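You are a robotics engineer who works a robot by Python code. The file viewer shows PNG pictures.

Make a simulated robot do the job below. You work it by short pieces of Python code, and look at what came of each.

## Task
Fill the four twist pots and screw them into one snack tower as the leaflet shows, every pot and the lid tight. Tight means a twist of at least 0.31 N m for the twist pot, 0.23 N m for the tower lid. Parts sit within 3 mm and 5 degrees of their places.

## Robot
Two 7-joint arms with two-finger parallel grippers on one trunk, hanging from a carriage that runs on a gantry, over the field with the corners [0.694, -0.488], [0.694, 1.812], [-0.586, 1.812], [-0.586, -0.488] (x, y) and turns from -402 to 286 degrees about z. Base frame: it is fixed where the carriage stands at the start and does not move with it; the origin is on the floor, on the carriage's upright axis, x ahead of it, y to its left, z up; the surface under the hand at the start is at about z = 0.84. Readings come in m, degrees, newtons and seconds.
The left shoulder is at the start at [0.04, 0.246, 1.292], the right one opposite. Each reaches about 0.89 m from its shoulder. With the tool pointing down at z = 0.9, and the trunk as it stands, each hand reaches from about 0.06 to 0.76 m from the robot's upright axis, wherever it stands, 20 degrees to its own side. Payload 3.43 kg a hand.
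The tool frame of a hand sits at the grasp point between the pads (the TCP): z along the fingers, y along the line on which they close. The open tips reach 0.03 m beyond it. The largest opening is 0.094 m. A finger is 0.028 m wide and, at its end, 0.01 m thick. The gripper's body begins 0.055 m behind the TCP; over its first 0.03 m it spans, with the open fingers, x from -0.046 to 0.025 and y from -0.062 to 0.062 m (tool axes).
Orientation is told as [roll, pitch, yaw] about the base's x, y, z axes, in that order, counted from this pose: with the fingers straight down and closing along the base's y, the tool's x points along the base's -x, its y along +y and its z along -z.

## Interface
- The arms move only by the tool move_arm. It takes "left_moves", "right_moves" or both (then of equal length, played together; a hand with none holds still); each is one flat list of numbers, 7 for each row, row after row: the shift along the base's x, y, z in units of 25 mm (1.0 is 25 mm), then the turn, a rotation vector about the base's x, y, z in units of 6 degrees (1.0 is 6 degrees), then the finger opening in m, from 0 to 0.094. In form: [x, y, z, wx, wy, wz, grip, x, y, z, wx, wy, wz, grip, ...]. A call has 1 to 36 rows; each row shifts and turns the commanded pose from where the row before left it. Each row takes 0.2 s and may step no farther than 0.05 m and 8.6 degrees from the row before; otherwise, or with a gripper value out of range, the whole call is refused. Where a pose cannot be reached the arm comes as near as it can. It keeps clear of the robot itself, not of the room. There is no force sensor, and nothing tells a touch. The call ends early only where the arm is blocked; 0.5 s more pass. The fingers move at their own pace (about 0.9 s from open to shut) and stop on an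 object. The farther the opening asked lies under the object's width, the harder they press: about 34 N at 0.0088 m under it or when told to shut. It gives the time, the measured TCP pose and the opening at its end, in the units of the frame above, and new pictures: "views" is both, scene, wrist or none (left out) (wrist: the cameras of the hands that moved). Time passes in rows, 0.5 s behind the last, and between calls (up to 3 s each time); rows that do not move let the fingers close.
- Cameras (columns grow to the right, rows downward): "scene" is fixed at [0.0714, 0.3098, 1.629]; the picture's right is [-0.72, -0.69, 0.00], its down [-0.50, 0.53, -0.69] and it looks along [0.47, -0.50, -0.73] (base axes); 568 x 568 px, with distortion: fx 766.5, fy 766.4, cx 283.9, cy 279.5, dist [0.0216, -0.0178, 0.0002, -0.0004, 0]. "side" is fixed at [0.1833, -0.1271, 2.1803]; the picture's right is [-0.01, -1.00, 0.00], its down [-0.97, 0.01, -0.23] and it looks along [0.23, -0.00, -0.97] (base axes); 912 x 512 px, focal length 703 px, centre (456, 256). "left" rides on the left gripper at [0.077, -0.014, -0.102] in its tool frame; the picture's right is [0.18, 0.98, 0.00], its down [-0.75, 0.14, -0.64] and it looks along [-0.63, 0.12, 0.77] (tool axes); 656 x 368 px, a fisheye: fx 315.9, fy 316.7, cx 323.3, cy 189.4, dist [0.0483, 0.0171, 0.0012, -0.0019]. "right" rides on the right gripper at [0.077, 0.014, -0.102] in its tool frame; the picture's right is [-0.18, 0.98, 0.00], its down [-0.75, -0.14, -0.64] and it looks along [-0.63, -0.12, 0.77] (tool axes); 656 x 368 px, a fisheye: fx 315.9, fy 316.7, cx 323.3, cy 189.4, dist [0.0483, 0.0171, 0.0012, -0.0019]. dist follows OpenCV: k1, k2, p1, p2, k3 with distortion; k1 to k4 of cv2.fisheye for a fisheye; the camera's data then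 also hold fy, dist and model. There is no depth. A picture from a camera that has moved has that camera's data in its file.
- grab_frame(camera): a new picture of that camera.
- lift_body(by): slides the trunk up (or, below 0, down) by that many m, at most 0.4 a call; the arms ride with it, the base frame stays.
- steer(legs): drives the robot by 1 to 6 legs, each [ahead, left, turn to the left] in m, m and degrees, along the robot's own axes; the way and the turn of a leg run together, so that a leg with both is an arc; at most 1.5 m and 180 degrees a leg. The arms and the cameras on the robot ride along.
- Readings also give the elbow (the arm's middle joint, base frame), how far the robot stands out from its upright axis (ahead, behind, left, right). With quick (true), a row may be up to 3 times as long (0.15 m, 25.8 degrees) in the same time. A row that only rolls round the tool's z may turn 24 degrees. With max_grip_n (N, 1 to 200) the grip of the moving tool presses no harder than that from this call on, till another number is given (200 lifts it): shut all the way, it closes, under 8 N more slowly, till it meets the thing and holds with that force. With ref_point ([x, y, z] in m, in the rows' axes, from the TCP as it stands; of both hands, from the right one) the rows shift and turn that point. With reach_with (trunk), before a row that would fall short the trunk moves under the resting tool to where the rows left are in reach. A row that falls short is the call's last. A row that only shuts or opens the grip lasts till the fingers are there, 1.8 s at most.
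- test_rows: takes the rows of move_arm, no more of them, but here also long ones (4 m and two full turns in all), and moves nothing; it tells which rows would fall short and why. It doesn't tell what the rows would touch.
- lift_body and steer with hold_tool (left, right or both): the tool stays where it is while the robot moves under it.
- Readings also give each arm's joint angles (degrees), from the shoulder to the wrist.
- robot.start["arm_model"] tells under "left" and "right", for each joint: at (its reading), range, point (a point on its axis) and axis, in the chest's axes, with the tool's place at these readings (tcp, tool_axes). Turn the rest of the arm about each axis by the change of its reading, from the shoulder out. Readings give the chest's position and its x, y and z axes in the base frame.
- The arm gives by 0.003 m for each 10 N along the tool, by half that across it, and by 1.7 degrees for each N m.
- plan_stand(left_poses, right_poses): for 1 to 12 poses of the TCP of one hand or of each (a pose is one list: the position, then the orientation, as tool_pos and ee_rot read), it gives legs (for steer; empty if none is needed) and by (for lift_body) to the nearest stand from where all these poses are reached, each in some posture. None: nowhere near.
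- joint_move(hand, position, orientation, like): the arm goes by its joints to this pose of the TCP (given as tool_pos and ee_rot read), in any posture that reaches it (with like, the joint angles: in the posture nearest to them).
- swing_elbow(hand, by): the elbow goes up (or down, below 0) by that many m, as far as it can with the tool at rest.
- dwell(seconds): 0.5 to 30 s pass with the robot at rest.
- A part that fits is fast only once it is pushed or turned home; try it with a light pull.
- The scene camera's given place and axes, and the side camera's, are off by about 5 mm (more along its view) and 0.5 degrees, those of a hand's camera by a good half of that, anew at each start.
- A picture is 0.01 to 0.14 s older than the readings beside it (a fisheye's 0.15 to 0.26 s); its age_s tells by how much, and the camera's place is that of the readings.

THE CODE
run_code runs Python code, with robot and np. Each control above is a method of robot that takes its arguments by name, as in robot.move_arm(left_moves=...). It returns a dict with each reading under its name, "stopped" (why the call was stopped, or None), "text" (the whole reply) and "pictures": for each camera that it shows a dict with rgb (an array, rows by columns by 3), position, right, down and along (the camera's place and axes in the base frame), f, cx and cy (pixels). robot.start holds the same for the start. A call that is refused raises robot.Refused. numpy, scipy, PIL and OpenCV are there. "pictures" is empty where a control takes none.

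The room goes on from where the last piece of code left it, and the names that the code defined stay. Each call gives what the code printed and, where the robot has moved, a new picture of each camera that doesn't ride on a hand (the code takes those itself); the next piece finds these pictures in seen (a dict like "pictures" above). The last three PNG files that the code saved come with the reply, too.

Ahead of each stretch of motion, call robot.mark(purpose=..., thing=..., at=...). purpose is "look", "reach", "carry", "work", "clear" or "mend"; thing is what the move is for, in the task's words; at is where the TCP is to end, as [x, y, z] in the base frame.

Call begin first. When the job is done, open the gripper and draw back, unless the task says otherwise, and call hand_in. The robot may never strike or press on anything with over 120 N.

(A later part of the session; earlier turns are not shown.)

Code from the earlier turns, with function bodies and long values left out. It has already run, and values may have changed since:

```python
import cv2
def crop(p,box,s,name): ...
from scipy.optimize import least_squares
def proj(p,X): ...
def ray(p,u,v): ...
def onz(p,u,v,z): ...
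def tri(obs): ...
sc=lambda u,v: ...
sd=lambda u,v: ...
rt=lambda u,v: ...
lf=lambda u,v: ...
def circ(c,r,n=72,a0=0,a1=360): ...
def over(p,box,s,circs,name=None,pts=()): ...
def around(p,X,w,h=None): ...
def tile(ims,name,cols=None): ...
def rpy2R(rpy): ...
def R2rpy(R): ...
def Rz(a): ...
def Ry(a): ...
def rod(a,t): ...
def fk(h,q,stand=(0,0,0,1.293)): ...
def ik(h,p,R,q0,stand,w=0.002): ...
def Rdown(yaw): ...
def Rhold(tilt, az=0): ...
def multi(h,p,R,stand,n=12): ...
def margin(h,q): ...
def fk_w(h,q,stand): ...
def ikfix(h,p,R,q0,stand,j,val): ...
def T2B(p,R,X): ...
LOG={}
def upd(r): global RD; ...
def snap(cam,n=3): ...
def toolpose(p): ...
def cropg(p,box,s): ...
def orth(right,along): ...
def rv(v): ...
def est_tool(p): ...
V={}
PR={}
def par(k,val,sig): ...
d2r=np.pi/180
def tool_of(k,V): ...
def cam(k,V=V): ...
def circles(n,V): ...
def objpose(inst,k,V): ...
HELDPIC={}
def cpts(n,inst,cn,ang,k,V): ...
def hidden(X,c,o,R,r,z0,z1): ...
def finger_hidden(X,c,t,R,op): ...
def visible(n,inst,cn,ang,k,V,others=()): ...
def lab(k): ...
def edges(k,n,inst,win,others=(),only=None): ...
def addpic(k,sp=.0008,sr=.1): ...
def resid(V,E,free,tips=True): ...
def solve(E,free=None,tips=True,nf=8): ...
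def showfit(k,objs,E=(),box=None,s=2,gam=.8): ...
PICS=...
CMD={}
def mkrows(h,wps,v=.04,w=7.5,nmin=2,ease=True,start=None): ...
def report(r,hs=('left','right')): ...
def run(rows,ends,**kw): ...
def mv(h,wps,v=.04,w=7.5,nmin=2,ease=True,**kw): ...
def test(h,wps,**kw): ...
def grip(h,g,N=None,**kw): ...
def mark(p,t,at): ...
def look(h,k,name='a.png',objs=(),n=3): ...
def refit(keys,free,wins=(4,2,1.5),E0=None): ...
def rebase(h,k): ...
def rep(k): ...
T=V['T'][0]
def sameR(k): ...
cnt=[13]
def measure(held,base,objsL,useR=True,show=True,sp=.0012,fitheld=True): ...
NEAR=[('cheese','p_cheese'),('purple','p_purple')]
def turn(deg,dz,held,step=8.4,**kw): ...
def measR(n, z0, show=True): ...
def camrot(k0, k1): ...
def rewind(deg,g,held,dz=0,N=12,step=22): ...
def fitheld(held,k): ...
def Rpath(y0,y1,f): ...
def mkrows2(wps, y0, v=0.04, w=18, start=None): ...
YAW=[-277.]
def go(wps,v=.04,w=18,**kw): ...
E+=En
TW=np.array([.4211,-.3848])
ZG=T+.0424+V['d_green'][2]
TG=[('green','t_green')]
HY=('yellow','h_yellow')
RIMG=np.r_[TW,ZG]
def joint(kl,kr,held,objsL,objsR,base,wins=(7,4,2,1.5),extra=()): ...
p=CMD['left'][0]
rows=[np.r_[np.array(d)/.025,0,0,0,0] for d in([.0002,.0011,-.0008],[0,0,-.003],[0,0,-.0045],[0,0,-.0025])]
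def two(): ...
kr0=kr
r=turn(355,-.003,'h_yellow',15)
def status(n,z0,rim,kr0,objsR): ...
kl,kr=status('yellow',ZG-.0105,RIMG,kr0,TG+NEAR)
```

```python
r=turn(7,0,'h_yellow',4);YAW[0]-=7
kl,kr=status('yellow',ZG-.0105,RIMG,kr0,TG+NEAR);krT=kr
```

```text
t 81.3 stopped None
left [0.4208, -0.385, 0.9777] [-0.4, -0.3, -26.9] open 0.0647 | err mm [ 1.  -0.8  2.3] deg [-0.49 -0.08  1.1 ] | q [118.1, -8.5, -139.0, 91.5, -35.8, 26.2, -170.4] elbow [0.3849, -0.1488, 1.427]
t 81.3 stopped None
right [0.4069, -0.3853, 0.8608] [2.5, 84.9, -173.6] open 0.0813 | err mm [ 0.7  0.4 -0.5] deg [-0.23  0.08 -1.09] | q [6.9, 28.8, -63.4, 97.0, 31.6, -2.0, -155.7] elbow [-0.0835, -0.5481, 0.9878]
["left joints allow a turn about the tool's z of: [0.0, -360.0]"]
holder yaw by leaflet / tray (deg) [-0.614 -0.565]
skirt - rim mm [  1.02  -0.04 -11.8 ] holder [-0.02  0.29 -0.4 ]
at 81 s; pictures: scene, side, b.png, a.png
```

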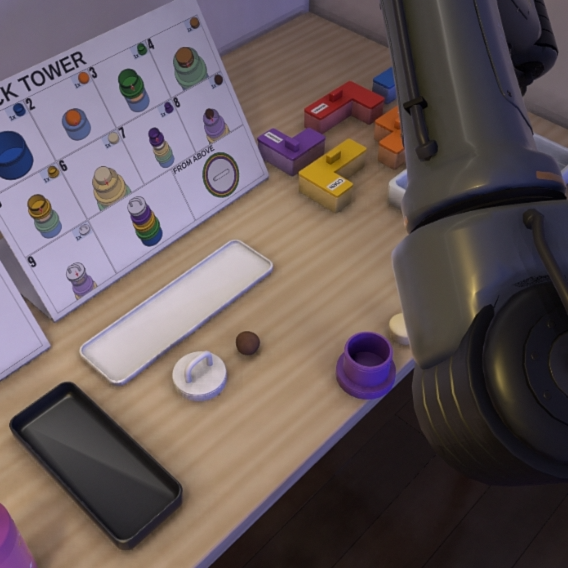

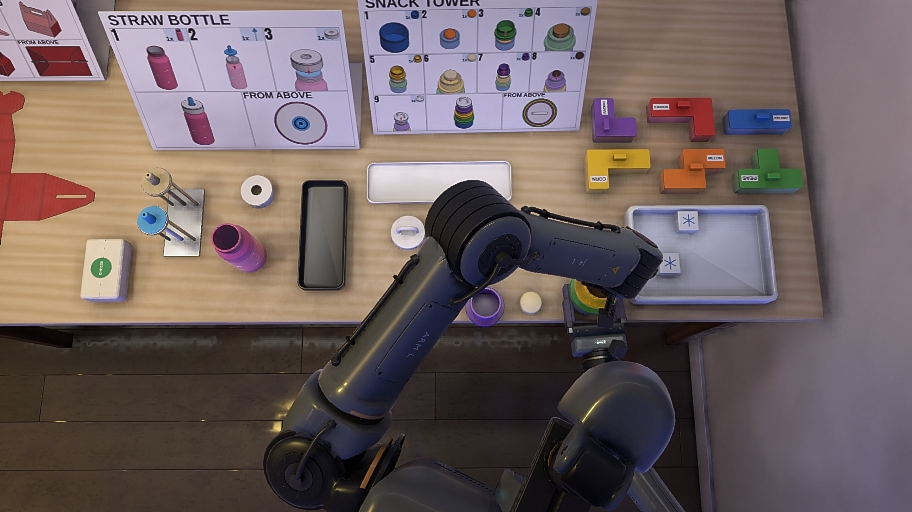

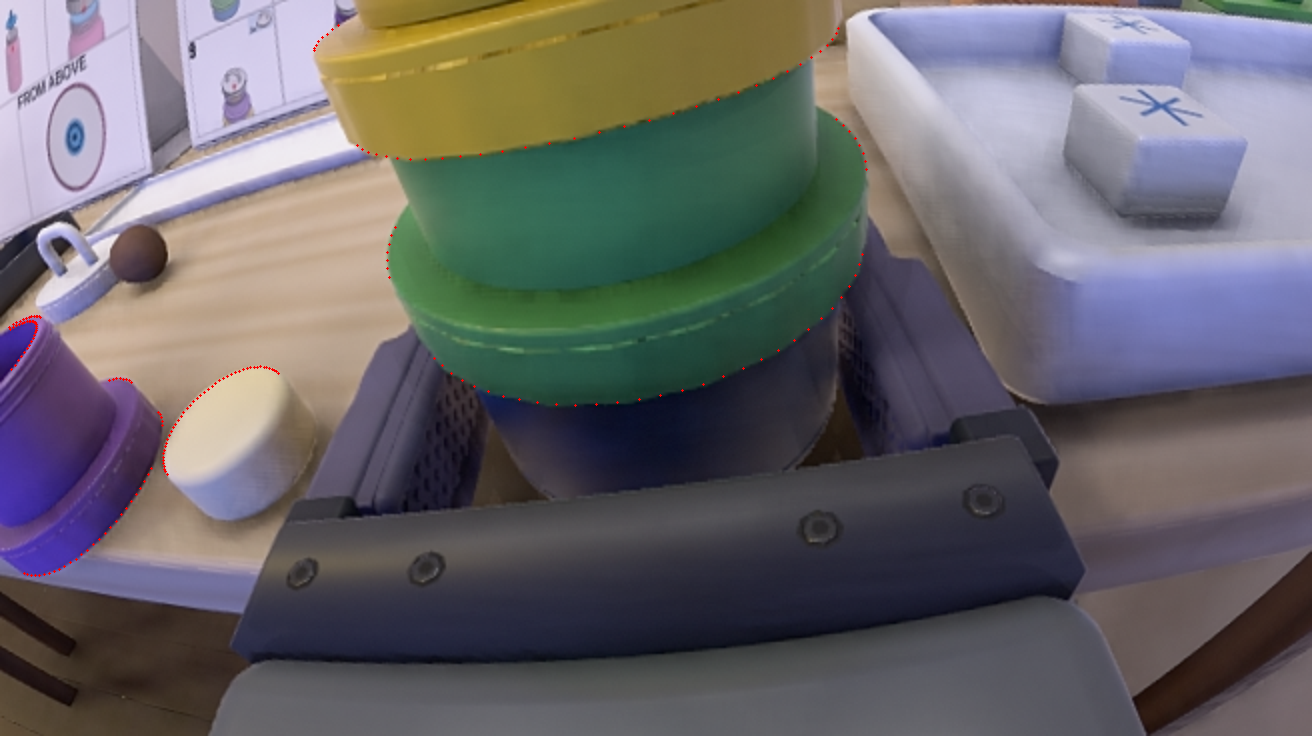

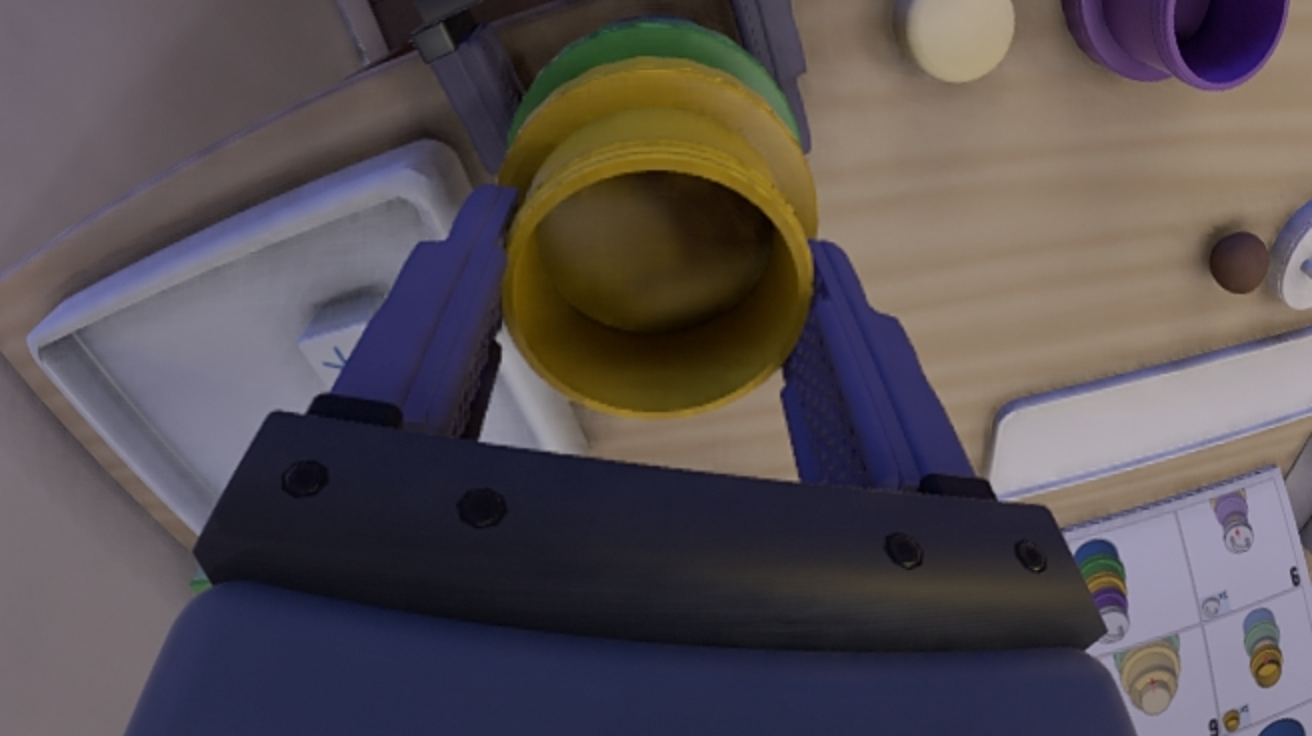

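```python
def springback(k0,k1):
    a,b=[cv2.cvtColor(LOG[k]['rgb'],cv2.COLOR_RGB2GRAY) for k in(k0,k1)];m=np.zeros_like(a);m[:260,:140]=255;m[:260,500:]=255;m[260:,570:]=255
    f=cv2.goodFeaturesToTrack(a,120,.03,5,mask=m);g,st,_=cv2.calcOpticalFlowPyrLK(a,b,f,None,winSize=(15,15),maxLevel=2)
    f=f[st[:,0]==1,0];g=g[st[:,0]==1,0];q=cam(k0);t,_=tool_of(k0,V)
    A=np.array([onz(q,*u,T+.01) for u in f])-t;Bq=np.array([onz(q,*u,T+.01) for u in g])-t;ok=np.linalg.norm(A,axis=1)<.8;A=A[ok];Bq=Bq[ok]
    s=least_squares(lambda x:((Bq@Rz(x[0]).T+[x[1],x[2],0]-A)[:,:2]*(1+x[3])+x[3]*0).ravel() if 0 else ((Bq@Rz(x[0]).T*(1+x[3])+[x[1],x[2],0]-A)[:,:2]).ravel(),np.zeros(4),loss='soft_l1',f_scale=.0005,x_scale=[1,.001,.001,.001])
    print('turning hand sprang by deg',round(s.x[0],2),'= N m',round(abs(s.x[0])/1.7,2),len(A))
springback('left19','left20')
p=CMD['left'][0];mark('clear','yellow twist pot',p+[0,0,.04])
r=grip('left',.082);report(r,['right'])
klT=kl;kl,kr=two();camrot(krT,kr);springback(klT,kl)
par('t_yellow',[TW[0],TW[1],ZG-T-.0108],[.0015,.0015,.0015]);TY=[('yellow','t_yellow')]
PICS[kl]=TY+TG+NEAR;PICS[kr]=TY+TG+NEAR;En,SD=refit([kl,kr],['t_yellow','e_'+kl,'e_'+kr],wins=(5,3,1.5));print(V['t_yellow'],V['t_green'],V['t_yellow'][2]+T-ZG);rep(kl)
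showfit(kl,PICS[kl],En).save('b.png')
```

```text
turning hand sprang by deg -1.32 = N m 0.77 13
t 82.2 stopped None
left [0.4196, -0.3859, 0.9778] [0.0, -0.1, -27.8] open 0.0819 | err mm [-0.2 -1.7  2.4] deg [-0.05 -0.09  0.2 ] | q [118.1, -8.8, -139.2, 91.3, -35.7, 26.6, -171.4] elbow [0.3849, -0.1537, 1.4279]
t 82.2 stopped None
right [0.4072, -0.3857, 0.8607] [-0.4, 84.9, -175.4] open 0.0813 | err mm [ 1.   0.  -0.6] deg [ 0.03  0.1  -0.  ] | q [7.3, 29.4, -63.4, 97.0, 30.5, -1.6, -154.9] elbow [-0.0829, -0.5544, 0.9884]
holder yaw by leaflet / tray (deg) [0.754 0.659]
turning hand sprang by deg -2.56 = N m 1.51 40
[ 0.4211 -0.3848  0.0809] [ 0.4215 -0.3848  0.0421] -0.01143365695315468
left32 fit [ 0.4209 -0.3835  0.9761] [ -0.04  -0.05 -27.8 ] fit-cmd [1.1 0.8 0.7] read-cmd [ 0.2 -0.7  2.2]
at 82 s; pictures: scene, side, b.png
```

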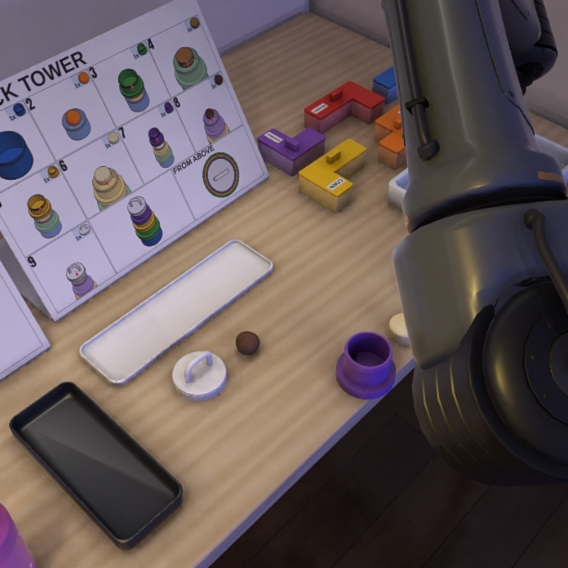

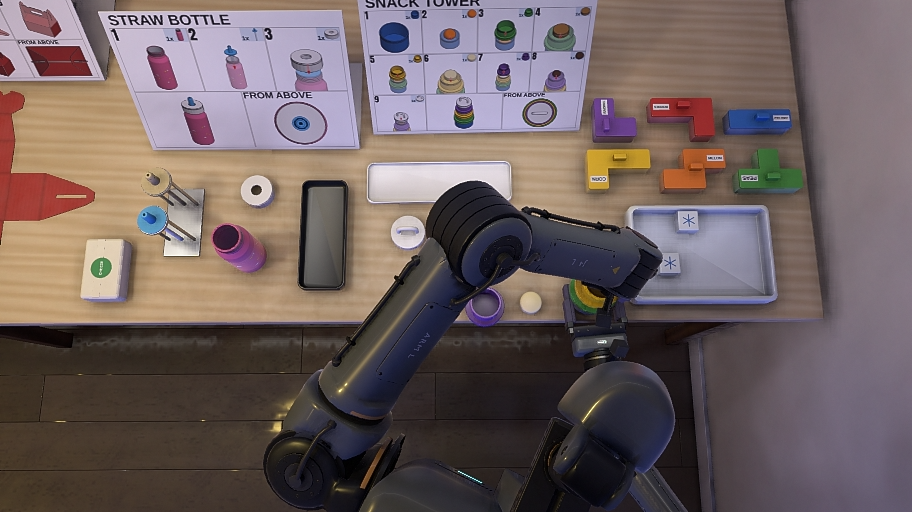

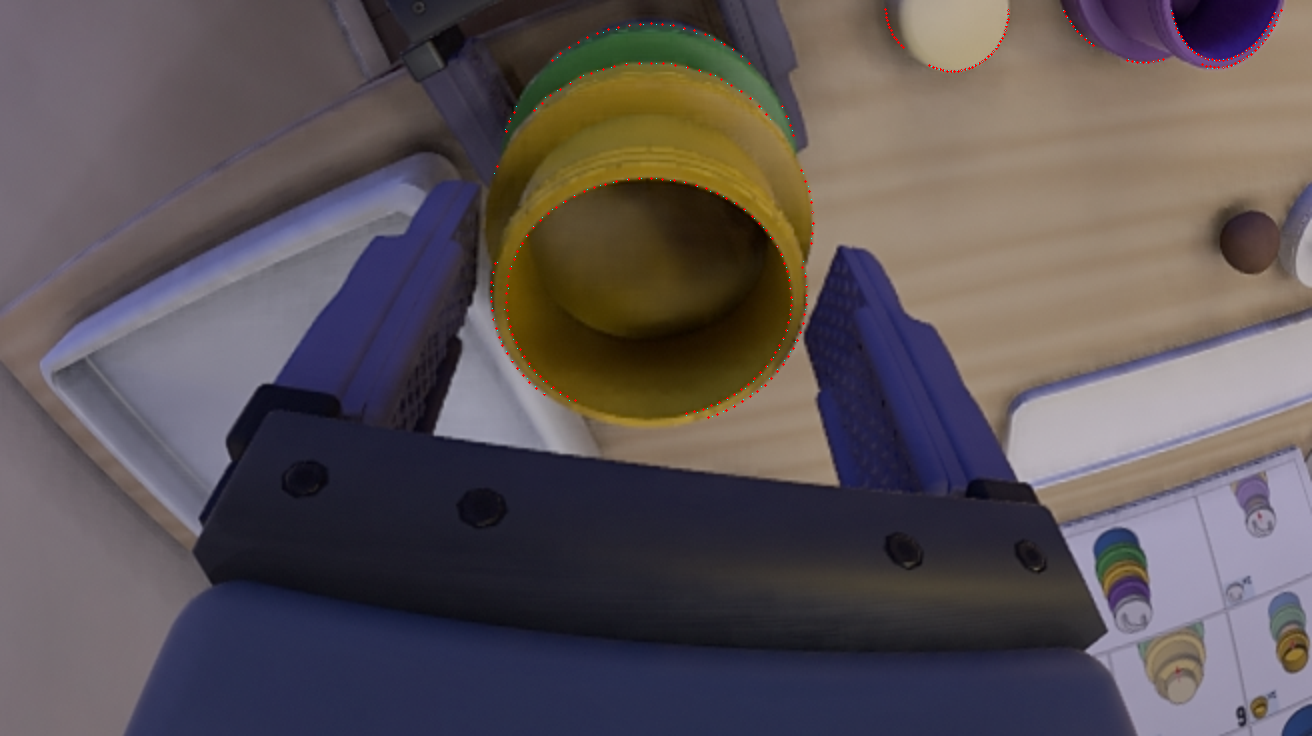

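```python
for k in('left15','left17','left18','left29','left30','left31','left32'):
    old=(V['e_'+k].copy(),PR['e_'+k],PICS.get(k));par('e_'+k,np.zeros(6),[.002]*3+[.3*d2r,.3*d2r,3*d2r]);PICS[k]=NEAR+([('green','t_green')] if k>'left2' else [])
    best=None
    for y in(-1,0,1,2,3):
        V['e_'+k]=np.r_[np.zeros(5),y*d2r];En,SD=refit([k],['e_'+k],wins=(5,3,1.5));sc_=sum(len(e[4]) for e in En)-np.sum(resid(V,En,[],False) **2) if En else 0
        if best is None or sc_>best[0]: best=(sc_,V['e_'+k].copy())
    print(k,'age',LOG[k]['age_s'],'read yaw',LOG[k]['rd']['left_ee_rot'][2],'picture - reading: deg',np.degrees(best[1][3:]).round(2),'mm',(best[1][:3]*1e3).round(1),round(best[0]))
    V['e_'+k],PR['e_'+k]=old[:2]
print([LOG[k]['age_s'] for k in('right19','right20','right30','right31','right32')])
```

```text
left15 age 0.161 read yaw -32.2 picture - reading: deg [ 0.01 -0.08  0.14] mm [0.1 1.2 0.2] 53
left17 age 0.187 read yaw -6.9 picture - reading: deg [ 0.11 -0.2   0.28] mm [-0.3  0.6  0.3] 165
left18 age 0.185 read yaw 172.8 picture - reading: deg [ 0.18 -0.21  0.14] mm [ 0.7 -1.1  0.6] 160
left29 age 0.168 read yaw -25.9 picture - reading: deg [ 0.07 -0.07  0.28] mm [0.6 0.4 0.6] 114
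left30 age 0.163 read yaw -20.1 picture - reading: deg [-0.07 -0.18  2.99] mm [ 0.   0.9 -0.7] 196
left31 age 0.177 read yaw -26.9 picture - reading: deg [ 0.08 -0.09  1.69] mm [ 0.3  0.3 -0.5] 120
left32 age 0.174 read yaw -27.8 picture - reading: deg [-0.04 -0.14  0.07] mm [ 0.7  1.6 -1.4] 102
[0.215, 0.213, 0.202, 0.216, 0.213]
at 82 s; pictures: none, as the robot has not moved
```

```python
ZY=T+V['t_yellow'][2]+V['d_yellow'][2];print('yellow rim',ZY)
def go2(pre,wps,v=.04,settle=True,**kw):
    # pre: (degrees of roll back, rise) made on the lift-off; then waypoints
    p,R,g=CMD['left'];deg,rise=pre;n=int(np.ceil(deg/21)) if deg else 0
    for rz in (rise,min(rise,.0018*n),min(rise,.0004*n)):
        a=np.array([np.r_[0,0,rz/n/.025,0,0,deg/n/6,g]]*n).reshape(-1,7) if n else np.zeros((0,7))
        st=[p+[0,0,rz if n else 0],Rdown(YAW[0]+deg),g]
        w=[x for x in wps if not(np.hypot(*(x[0]-p)[:2])<.002 and x[0][2]<=st[0][2]+.003)]
        rows,end,Z=mkrows2(w,YAW[0]+deg,v,8,start=st)
        rows=np.r_[a,rows]
        if settle: rows=np.r_[rows,[np.r_[np.zeros(6),rows[-1,6]]]]
        try:
            r=run({'left':rows},{'left':end},**kw);YAW[0]=wps[-1][1];print('rise in roll',rz,'rows',len(rows));return r
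        except robot.Refused as ex: print('refused',ex)
p=CMD['left'][0];CH=np.r_[V['p_cheese'],T+.038]
mark('reach','cheese',CH)
zc=ZY+.029+.018
wp=[(np.r_[p[:2],zc-.008],-228,.082,.022),(np.r_[p[:2]+[-.004,.035],zc+.004],-212,.075,.03),(np.r_[CH[:2]+[.002,-.008],zc-.02],-190,.06,.03),(CH+[0,0,.05],-180,.056,.028)]
print(mkrows2(wp,-241,w=8)[2])
r=go2((147,.03),wp)
look('left','left33',None);PICS['left33']=NEAR+TG;En,SD=refit(['left33'],['e_left33'],wins=(5,3,1.5));rep('left33');showfit('left33',PICS['left33'],En).save('a.png')
```

```text
yellow rim 0.9669122763135207
[[   0.4198   -0.3842    0.9754 -241.    ]
 [   0.4198   -0.3842    0.9833 -238.3621]
 [   0.4198   -0.3842    0.9987 -232.3328]
 [   0.4196   -0.3819    1.0095 -224.7961]
 [   0.4176   -0.3642    1.0162 -217.2593]
 [   0.4149   -0.3425    1.0175 -209.6555]
 [   0.4106   -0.3132    1.0119 -201.4158]
 [   0.4061   -0.286     1.0015 -193.7309]
 [   0.4041   -0.2757    0.988  -188.0755]
 [   0.4031   -0.2716    0.9644 -183.6273]
 [   0.4027   -0.2699    0.9395 -180.8984]
 [   0.4026   -0.2697    0.9276 -180.    ]]
refused row 1 steps farther than a row can; nothing moved
t 87.3 stopped None
left [0.405, -0.2711, 0.9293] [0.0, -0.2, 180.1] open 0.0565 | err mm [ 2.4 -1.4  1.7] deg [-0.   0.2  0.1] | q [96.3, 19.4, -115.3, 107.3, -66.1, -0.9, 22.1] elbow [0.4786, -0.0188, 1.3099]
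rise in roll 0.0126 rows 19
left33 fit [ 0.4067 -0.2709  0.9296] [  -0.03   -0.08 -179.9 ] fit-cmd [ 4.1 -1.2  2. ] read-cmd [ 2.7 -1.4  2.3]
at 87 s; pictures: scene, side, a.png
```

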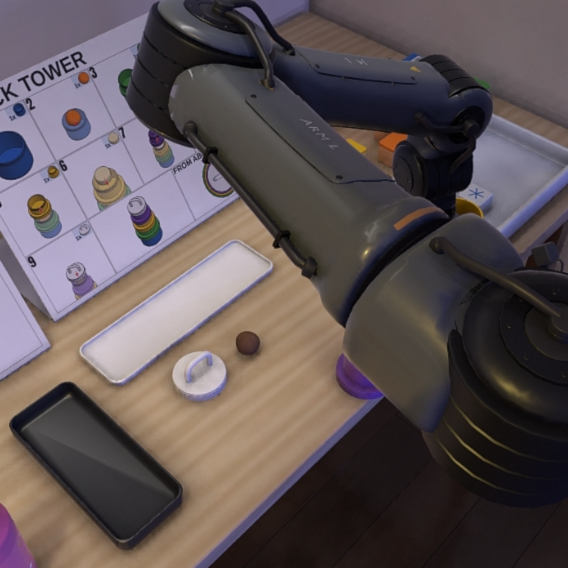

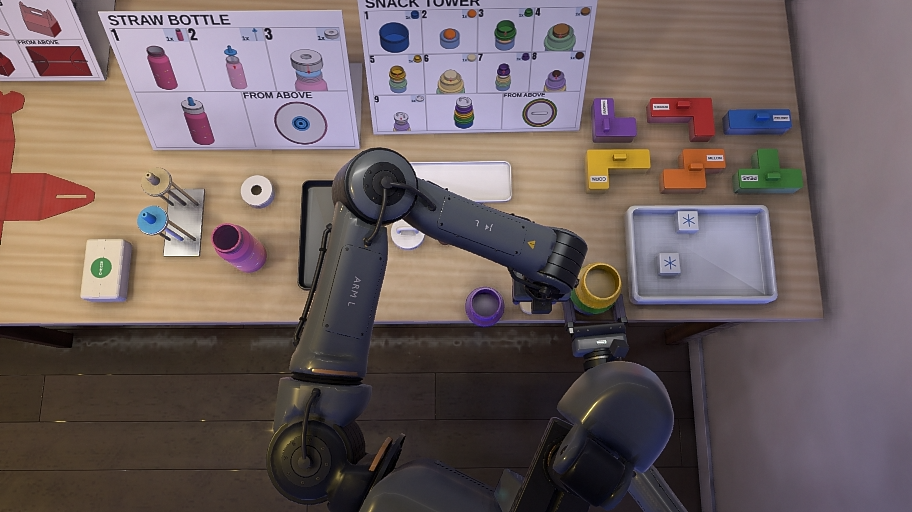

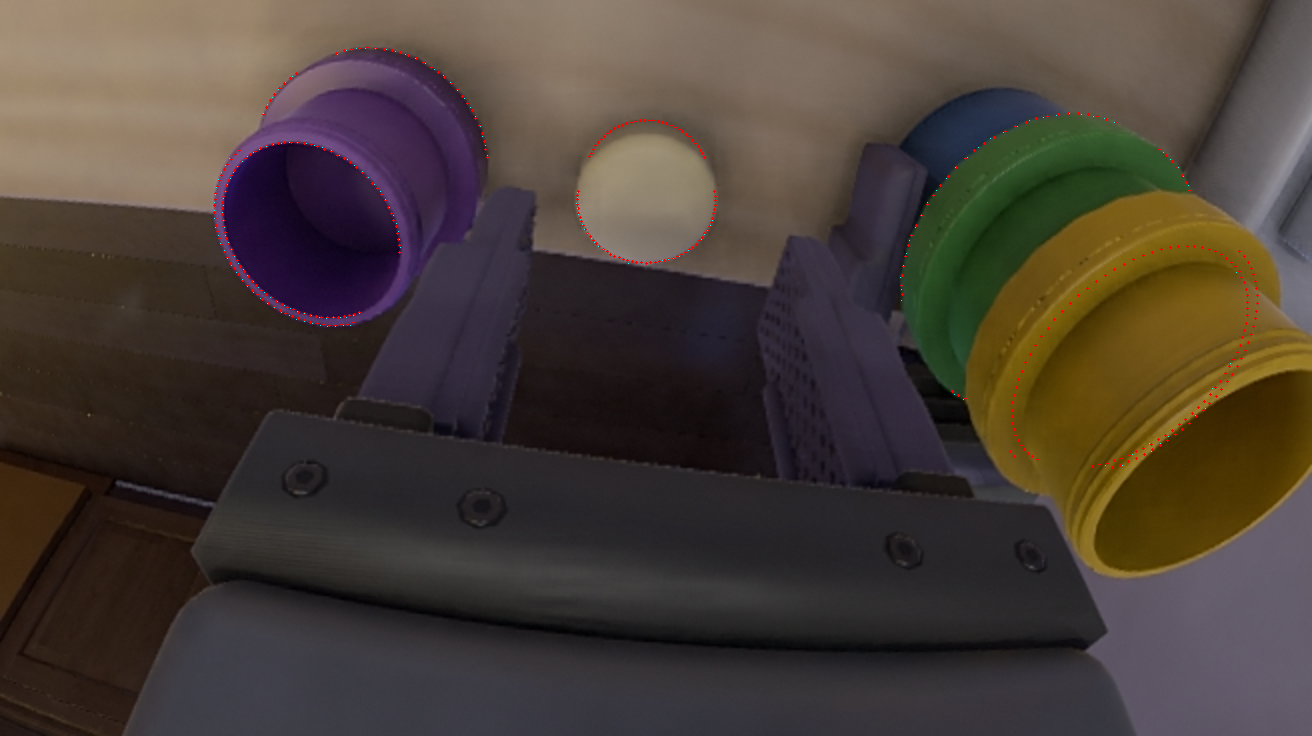

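```python
E+=En
CMD['left'][0]=CMD['left'][0]+[.0028,-.0008,.0012]
r=go([(CH+[0,0,-.0005],-180,.054,.02)],w=8)
r=grip('left',0,8)
look('left','left34',None);showfit('left34',[]).save('b.png')
assert .037<r['left_opening']<.043
CMD['left'][0]=CMD['left'][0]+[-.001,.0003,0]
p=CMD['left'][0];D=np.r_[TW,ZY+.029+.0035]
mark('carry','cheese',D)
wp=[(p+[0,.002,.07],-176,0,.03),(np.r_[p[:2]+[.002,-.008],D[2]+.016],-165,0,.03),(D+[-.004,.03,.032],-142,0,.03),(D+[0,.002,.018],-132,0,.025),(D,-130,0,.011)]
print(mkrows2(wp,YAW[0],w=8)[2])
r=go2((0,0),wp)
look('left','left35',None);PICS['left35']=TY+TG+NEAR[1:];En,SD=refit(['left35'],['e_left35'],wins=(5,3,1.5));rep('left35');showfit('left35',PICS['left35'],En).save('a.png')
```

```text
t 88.6 stopped None
left [0.4024, -0.2694, 0.8787] [-0.1, -0.3, 180.1] open 0.0552 | err mm [-0.2  0.3  1.6] deg [0.1 0.3 0.1] | q [90.6, 17.9, -118.0, 103.1, -62.7, -5.3, 19.5] elbow [0.474, -0.0284, 1.2754]
t 90.0 stopped None
left [0.4022, -0.2696, 0.8786] [-0.1, -0.1, -180.1] open 0.0403 | err mm [-0.4  0.1  1.5] deg [ 0.1  0.1 -0.1] | q [90.6, 17.9, -118.0, 103.3, -62.7, -5.4, 19.7] elbow [0.474, -0.0284, 1.2754]
[[   0.4016   -0.2694    0.8771 -180.    ]
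 [   0.4016   -0.2687    0.8868 -179.8479]
 [   0.4016   -0.2677    0.909  -178.8834]
 [   0.4016   -0.2674    0.9366 -176.8779]
 [   0.4018   -0.2682    0.9662 -174.1236]
 [   0.4026   -0.2721    0.9982 -169.6752]
 [   0.4038   -0.2784    1.0165 -164.3146]
 [   0.4073   -0.2976    1.0242 -157.5901]
 [   0.4126   -0.3274    1.0295 -149.7396]
 [   0.4171   -0.3549    1.0314 -141.9678]
 [   0.4206   -0.379     1.0219 -133.6213]
 [   0.4211   -0.384     1.011  -130.8912]
 [   0.4211   -0.3847    1.0029 -130.0897]
 [   0.4211   -0.3848    0.9994 -130.    ]]
t 92.9 stopped None
left [0.4198, -0.3853, 1.0] [0.1, -0.1, -130.1] open 0.0403 | err mm [-1.3 -0.5  0.6] deg [-0.14 -0.01 -0.1 ] | q [101.5, 3.3, -110.7, 86.2, -70.6, 12.8, 68.6] elbow [0.4391, -0.1109, 1.3539]
rise in roll 0 rows 14
left35 fit [ 0.4215 -0.3847  1.0003] [   0.07   -0.07 -130.15] fit-cmd [0.4 0.1 0.8] read-cmd [-1.2 -0.8  0.7]
at 93 s; pictures: scene, side, b.png, a.png
```

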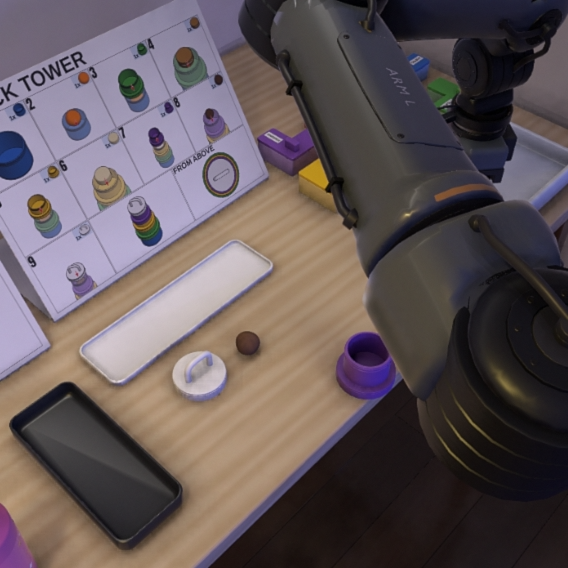

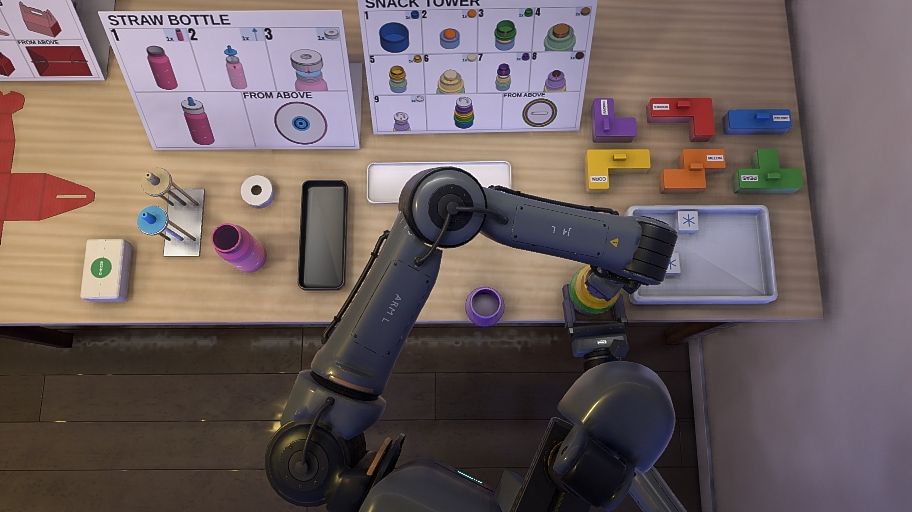

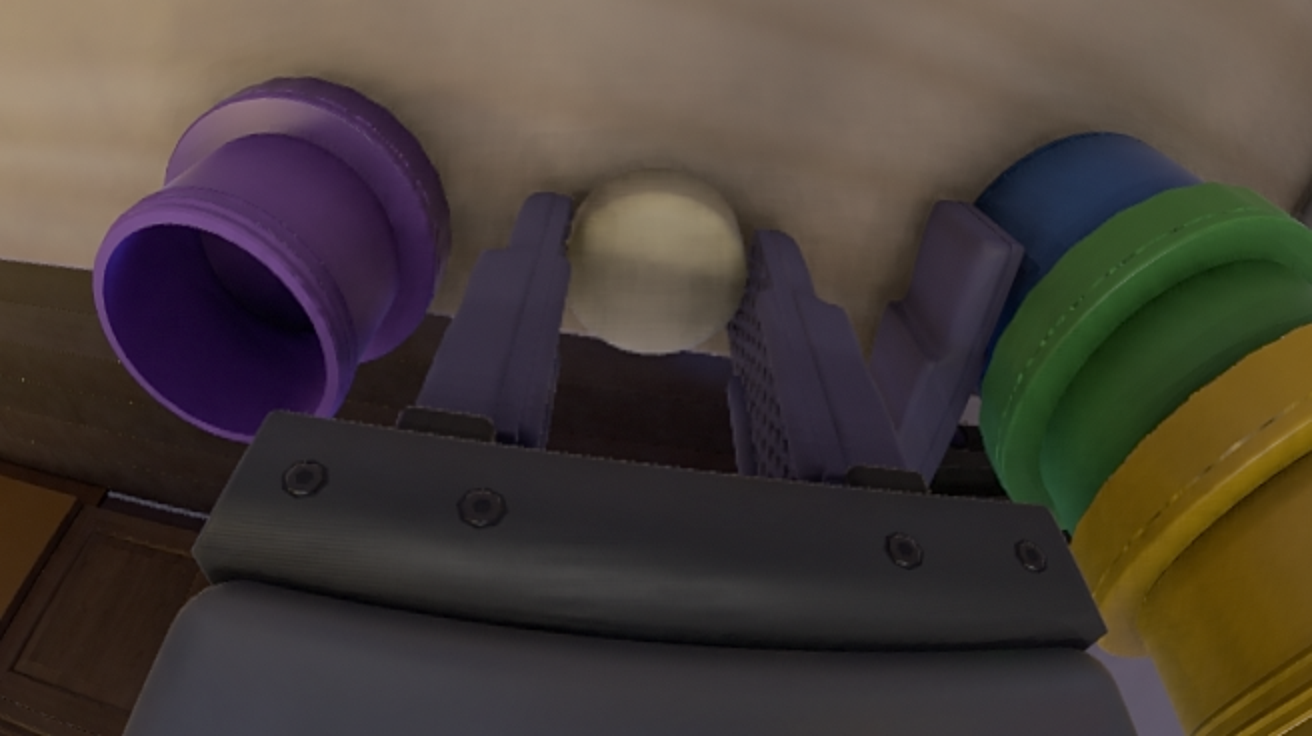

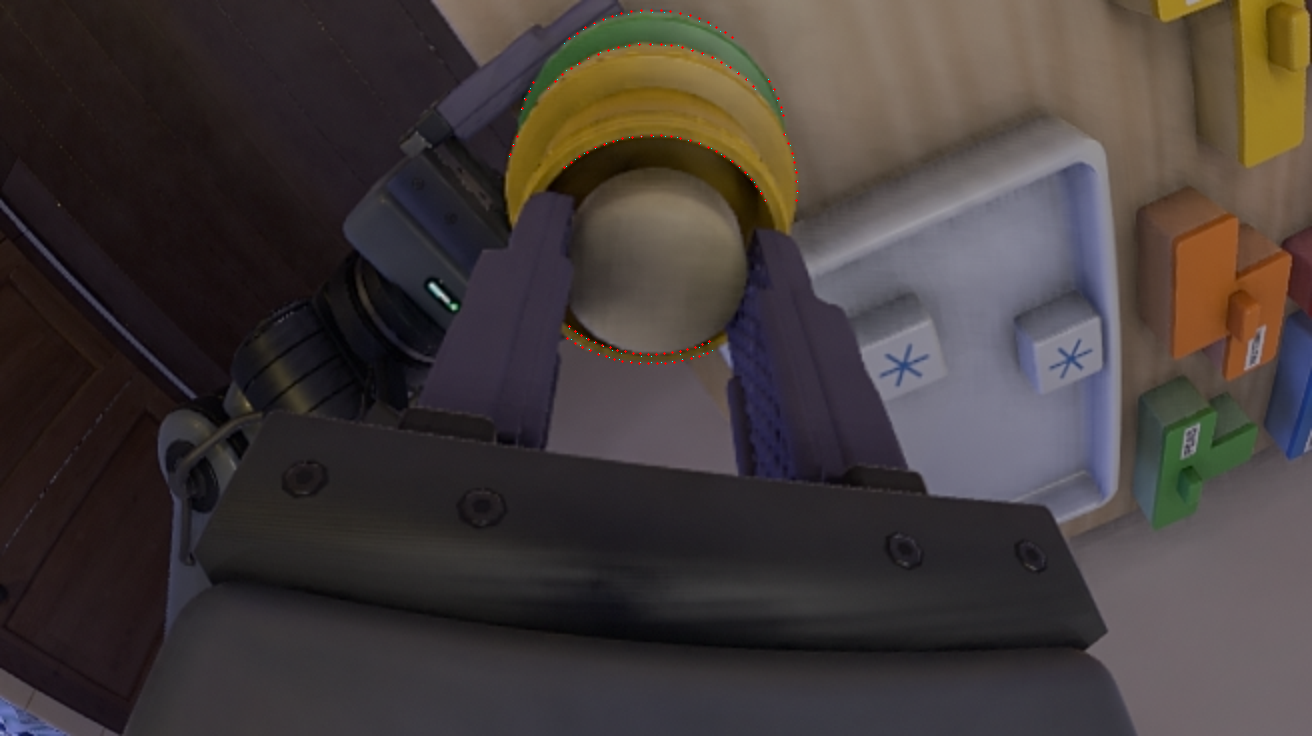

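```python
mark('clear','cheese',CMD['left'][0])
r=grip('left',.053)
look('left','left36',None);showfit('left36',[],[],(200,0,460,230),4,.55).save('b.png')
p=CMD['left'][0];PP=np.r_[V['p_purple'],T+V['d_purple'][2]-.019+.029]
mark('reach','purple twist pot',PP)
wp=[(p+[0,.01,.016],-124,.058,.018),(p+[-.01,.09,.016],-103,.07,.035),(PP+[.002,-.02,.068],-80,.078,.035),(PP+[0,0,.036],-74,.078,.02)]
r=go2((0,0),wp)
for c in('scene','side'): LOG[c+'37']=snap(c,3)
OP=[('purple','p_purple')]
look('left','left37',None);PICS['left37']=OP+TY+TG;En,SD=refit(['left37'],['e_left37'],wins=(5,3,1.5));rep('left37');showfit('left37',PICS['left37'],En).save('a.png')
```

```text
t 93.7 stopped None
left [0.4197, -0.3854, 0.9999] [0.1, -0.1, -130.1] open 0.0532 | err mm [-1.4 -0.6  0.5] deg [-0.14 -0.01 -0.1 ] | q [101.5, 3.3, -110.7, 86.2, -70.6, 12.8, 68.5] elbow [0.4391, -0.1109, 1.3539]
t 96.4 stopped None
left [0.396, -0.1815, 0.9378] [0.2, -0.2, -74.2] open 0.0783 | err mm [-0.2  0.2 -0.2] deg [-0.14 -0.25 -0.2 ] | q [98.5, 33.8, -117.5, 122.9, -67.0, -6.3, 127.6] elbow [0.4856, 0.063, 1.3186]
rise in roll 0 rows 12
left37 fit [ 0.3965 -0.1808  0.9375] [  0.25  -0.15 -74.2 ] fit-cmd [ 0.2  0.9 -0.5] read-cmd [ 0.2  0.3 -0.3]
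at 96 s; pictures: scene, side, b.png, a.png
```

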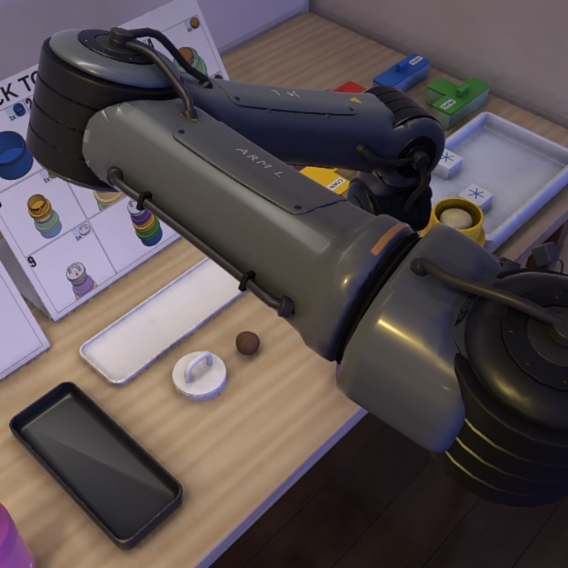

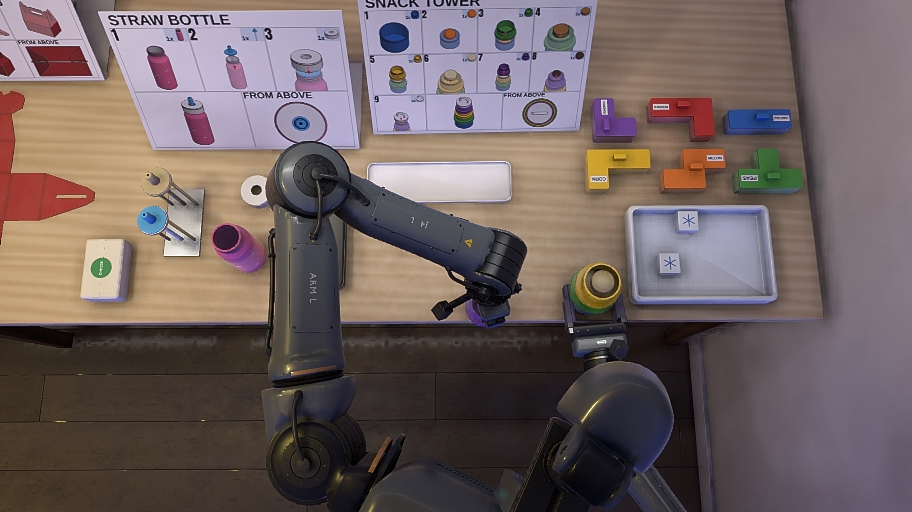

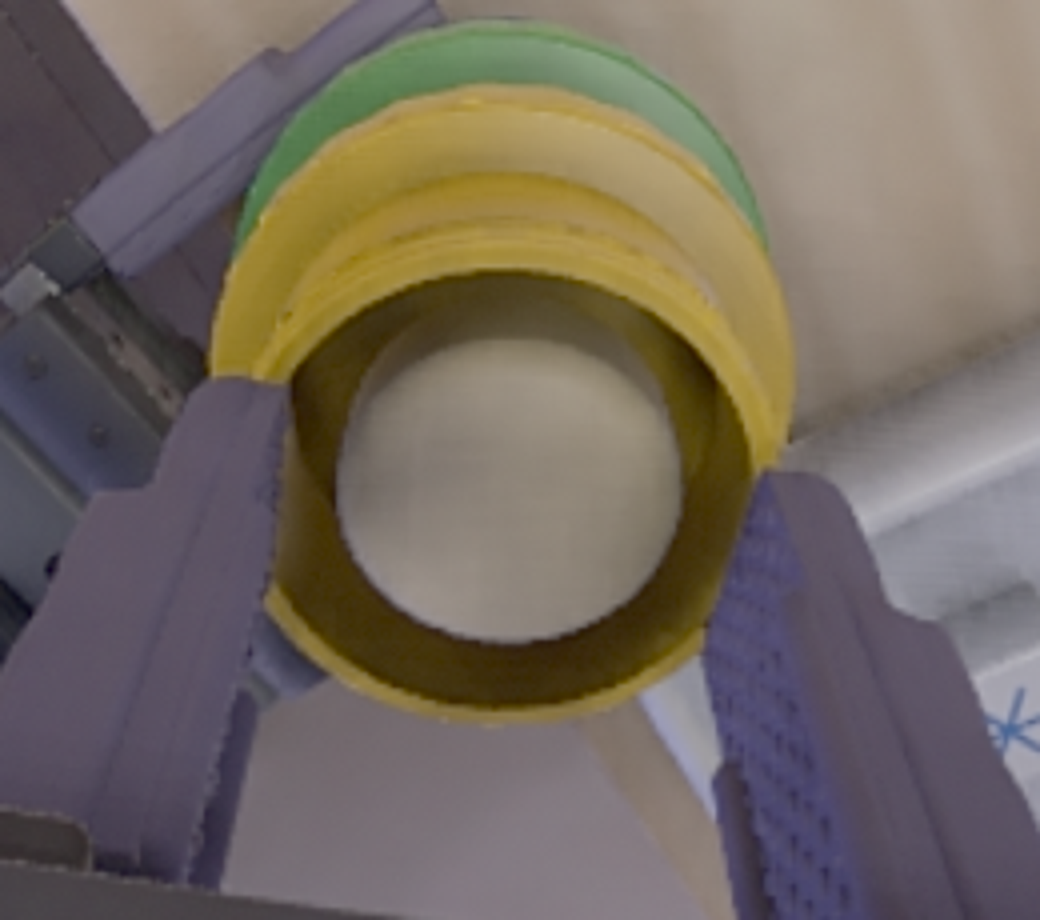

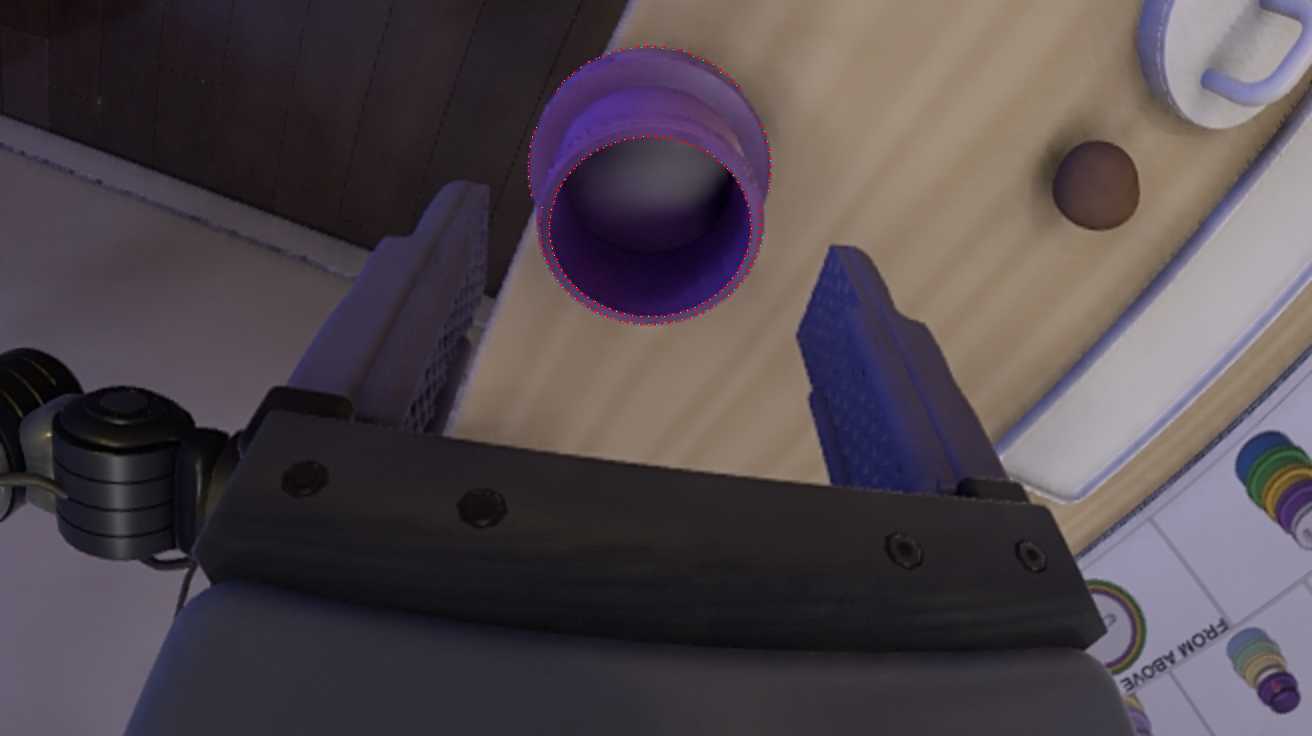

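```python
CMD['left'][0]=CMD['left'][0]+[0,.0005,0]
r=go([(PP,-74,.072,.016)],w=8)
r=grip('left',0,15)
look('left','left38',None)
par('h_purple',[0,0,PP[2]-T,0,0],[.003,.001,.003,.3*d2r,.3*d2r]);HP_=('purple','h_purple')
En=fitheld(HP_,'left38');showfit('left38',[HP_],En).save('c.png')
assert .054<r['left_opening']<.06 and abs(V['h_purple'][0])<.004
par('h_purple',V['h_purple'],[.0005,.0003,.0005,.3*d2r,.3*d2r])
p=CMD['left'][0];Y0=-27.5
D=np.r_[TW,ZY+.006+V['h_purple'][2]]-Rdown(Y0)@np.r_[V['h_purple'][:2],0]
mark('carry','purple twist pot',D-[0,0,.013])
wp=[(p+[.001,-.003,.05],-70,0,.028),(p+[.006,-.04,.125],-57,0,.035),(D+[-.008,.075,.02],-40,0,.035),(D+[0,.01,.014],Y0-2,0,.028),(D,Y0,0,.01)]
print(mkrows2(wp,YAW[0],w=8)[2])
r=go2((0,0),wp);print([l for l in r['text'].split('\n') if 'allow' in l])
cnt[0]=38;RIMY=np.r_[TW,ZY];LID=[('lid','p_lid')]
off,kl,kr=measure(HP_,RIMY,TY+TG+LID,useR=False)
```

```text
t 97.7 stopped None
left [0.3972, -0.1829, 0.9031] [0.2, -0.1, -73.8] open 0.0721 | err mm [ 1.  -1.2  1.1] deg [-0.04 -0.22  0.2 ] | q [94.9, 31.8, -120.9, 119.0, -63.0, -9.7, 125.8] elbow [0.4852, 0.0551, 1.3024]
t 99.1 stopped None
left [0.3968, -0.1825, 0.9036] [0.1, -0.1, -73.8] open 0.0572 | err mm [ 0.6 -0.8  1.6] deg [-0.07 -0.12  0.2 ] | q [95.0, 31.9, -120.8, 119.2, -63.2, -9.6, 125.8] elbow [0.4839, 0.0545, 1.3031]
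h_purple [ 0.0004  0.      0.0634  0.0022 -0.0034]
[[  0.3962  -0.1817   0.902  -74.    ]
 [  0.3963  -0.1818   0.9111 -73.5925]
 [  0.3967  -0.183    0.9325 -71.9584]
 [  0.3975  -0.1862   0.9612 -68.9574]
 [  0.3993  -0.1989   0.9956 -63.9589]
 [  0.4018  -0.2182   1.0239 -58.0031]
 [  0.4051  -0.2438   1.0397 -51.9417]
 [  0.4095  -0.2786   1.0518 -45.4491]
 [  0.4137  -0.3117   1.0563 -39.7108]
 [  0.4179  -0.3437   1.0549 -34.5099]
 [  0.4211  -0.3699   1.0517 -30.3799]
 [  0.4215  -0.3802   1.0467 -28.4718]
 [  0.4215  -0.3845   1.0398 -27.606 ]
 [  0.4215  -0.385    1.0363 -27.5   ]]
t 102.1 stopped None
left [0.42, -0.3863, 1.0359] [0.3, -0.3, -27.8] open 0.0571 | err mm [-1.5 -1.3 -0.4] deg [ 0.13 -0.4  -0.3 ] | q [104.9, 3.8, -108.5, 87.4, -73.4, 15.4, 171.4] elbow [0.4396, -0.1063, 1.3748]
rise in roll 0 rows 14
["left joints allow a turn about the tool's z of: [360.0, 0.0]"]
left39 fit [ 0.4201 -0.3848  1.0352] [  0.24  -0.22 -27.61] fit-cmd [-1.4  0.3 -1.1] read-cmd [-1.3 -0.5 -0.3]
held [ 0.0004  0.      0.0634  0.0027 -0.005 ] | base - rim mm [-0.97  0.35  4.88] axis [-0.0086  0.0027  1.    ]
at 102 s; pictures: scene, side, c.png, a.png, b.png
```

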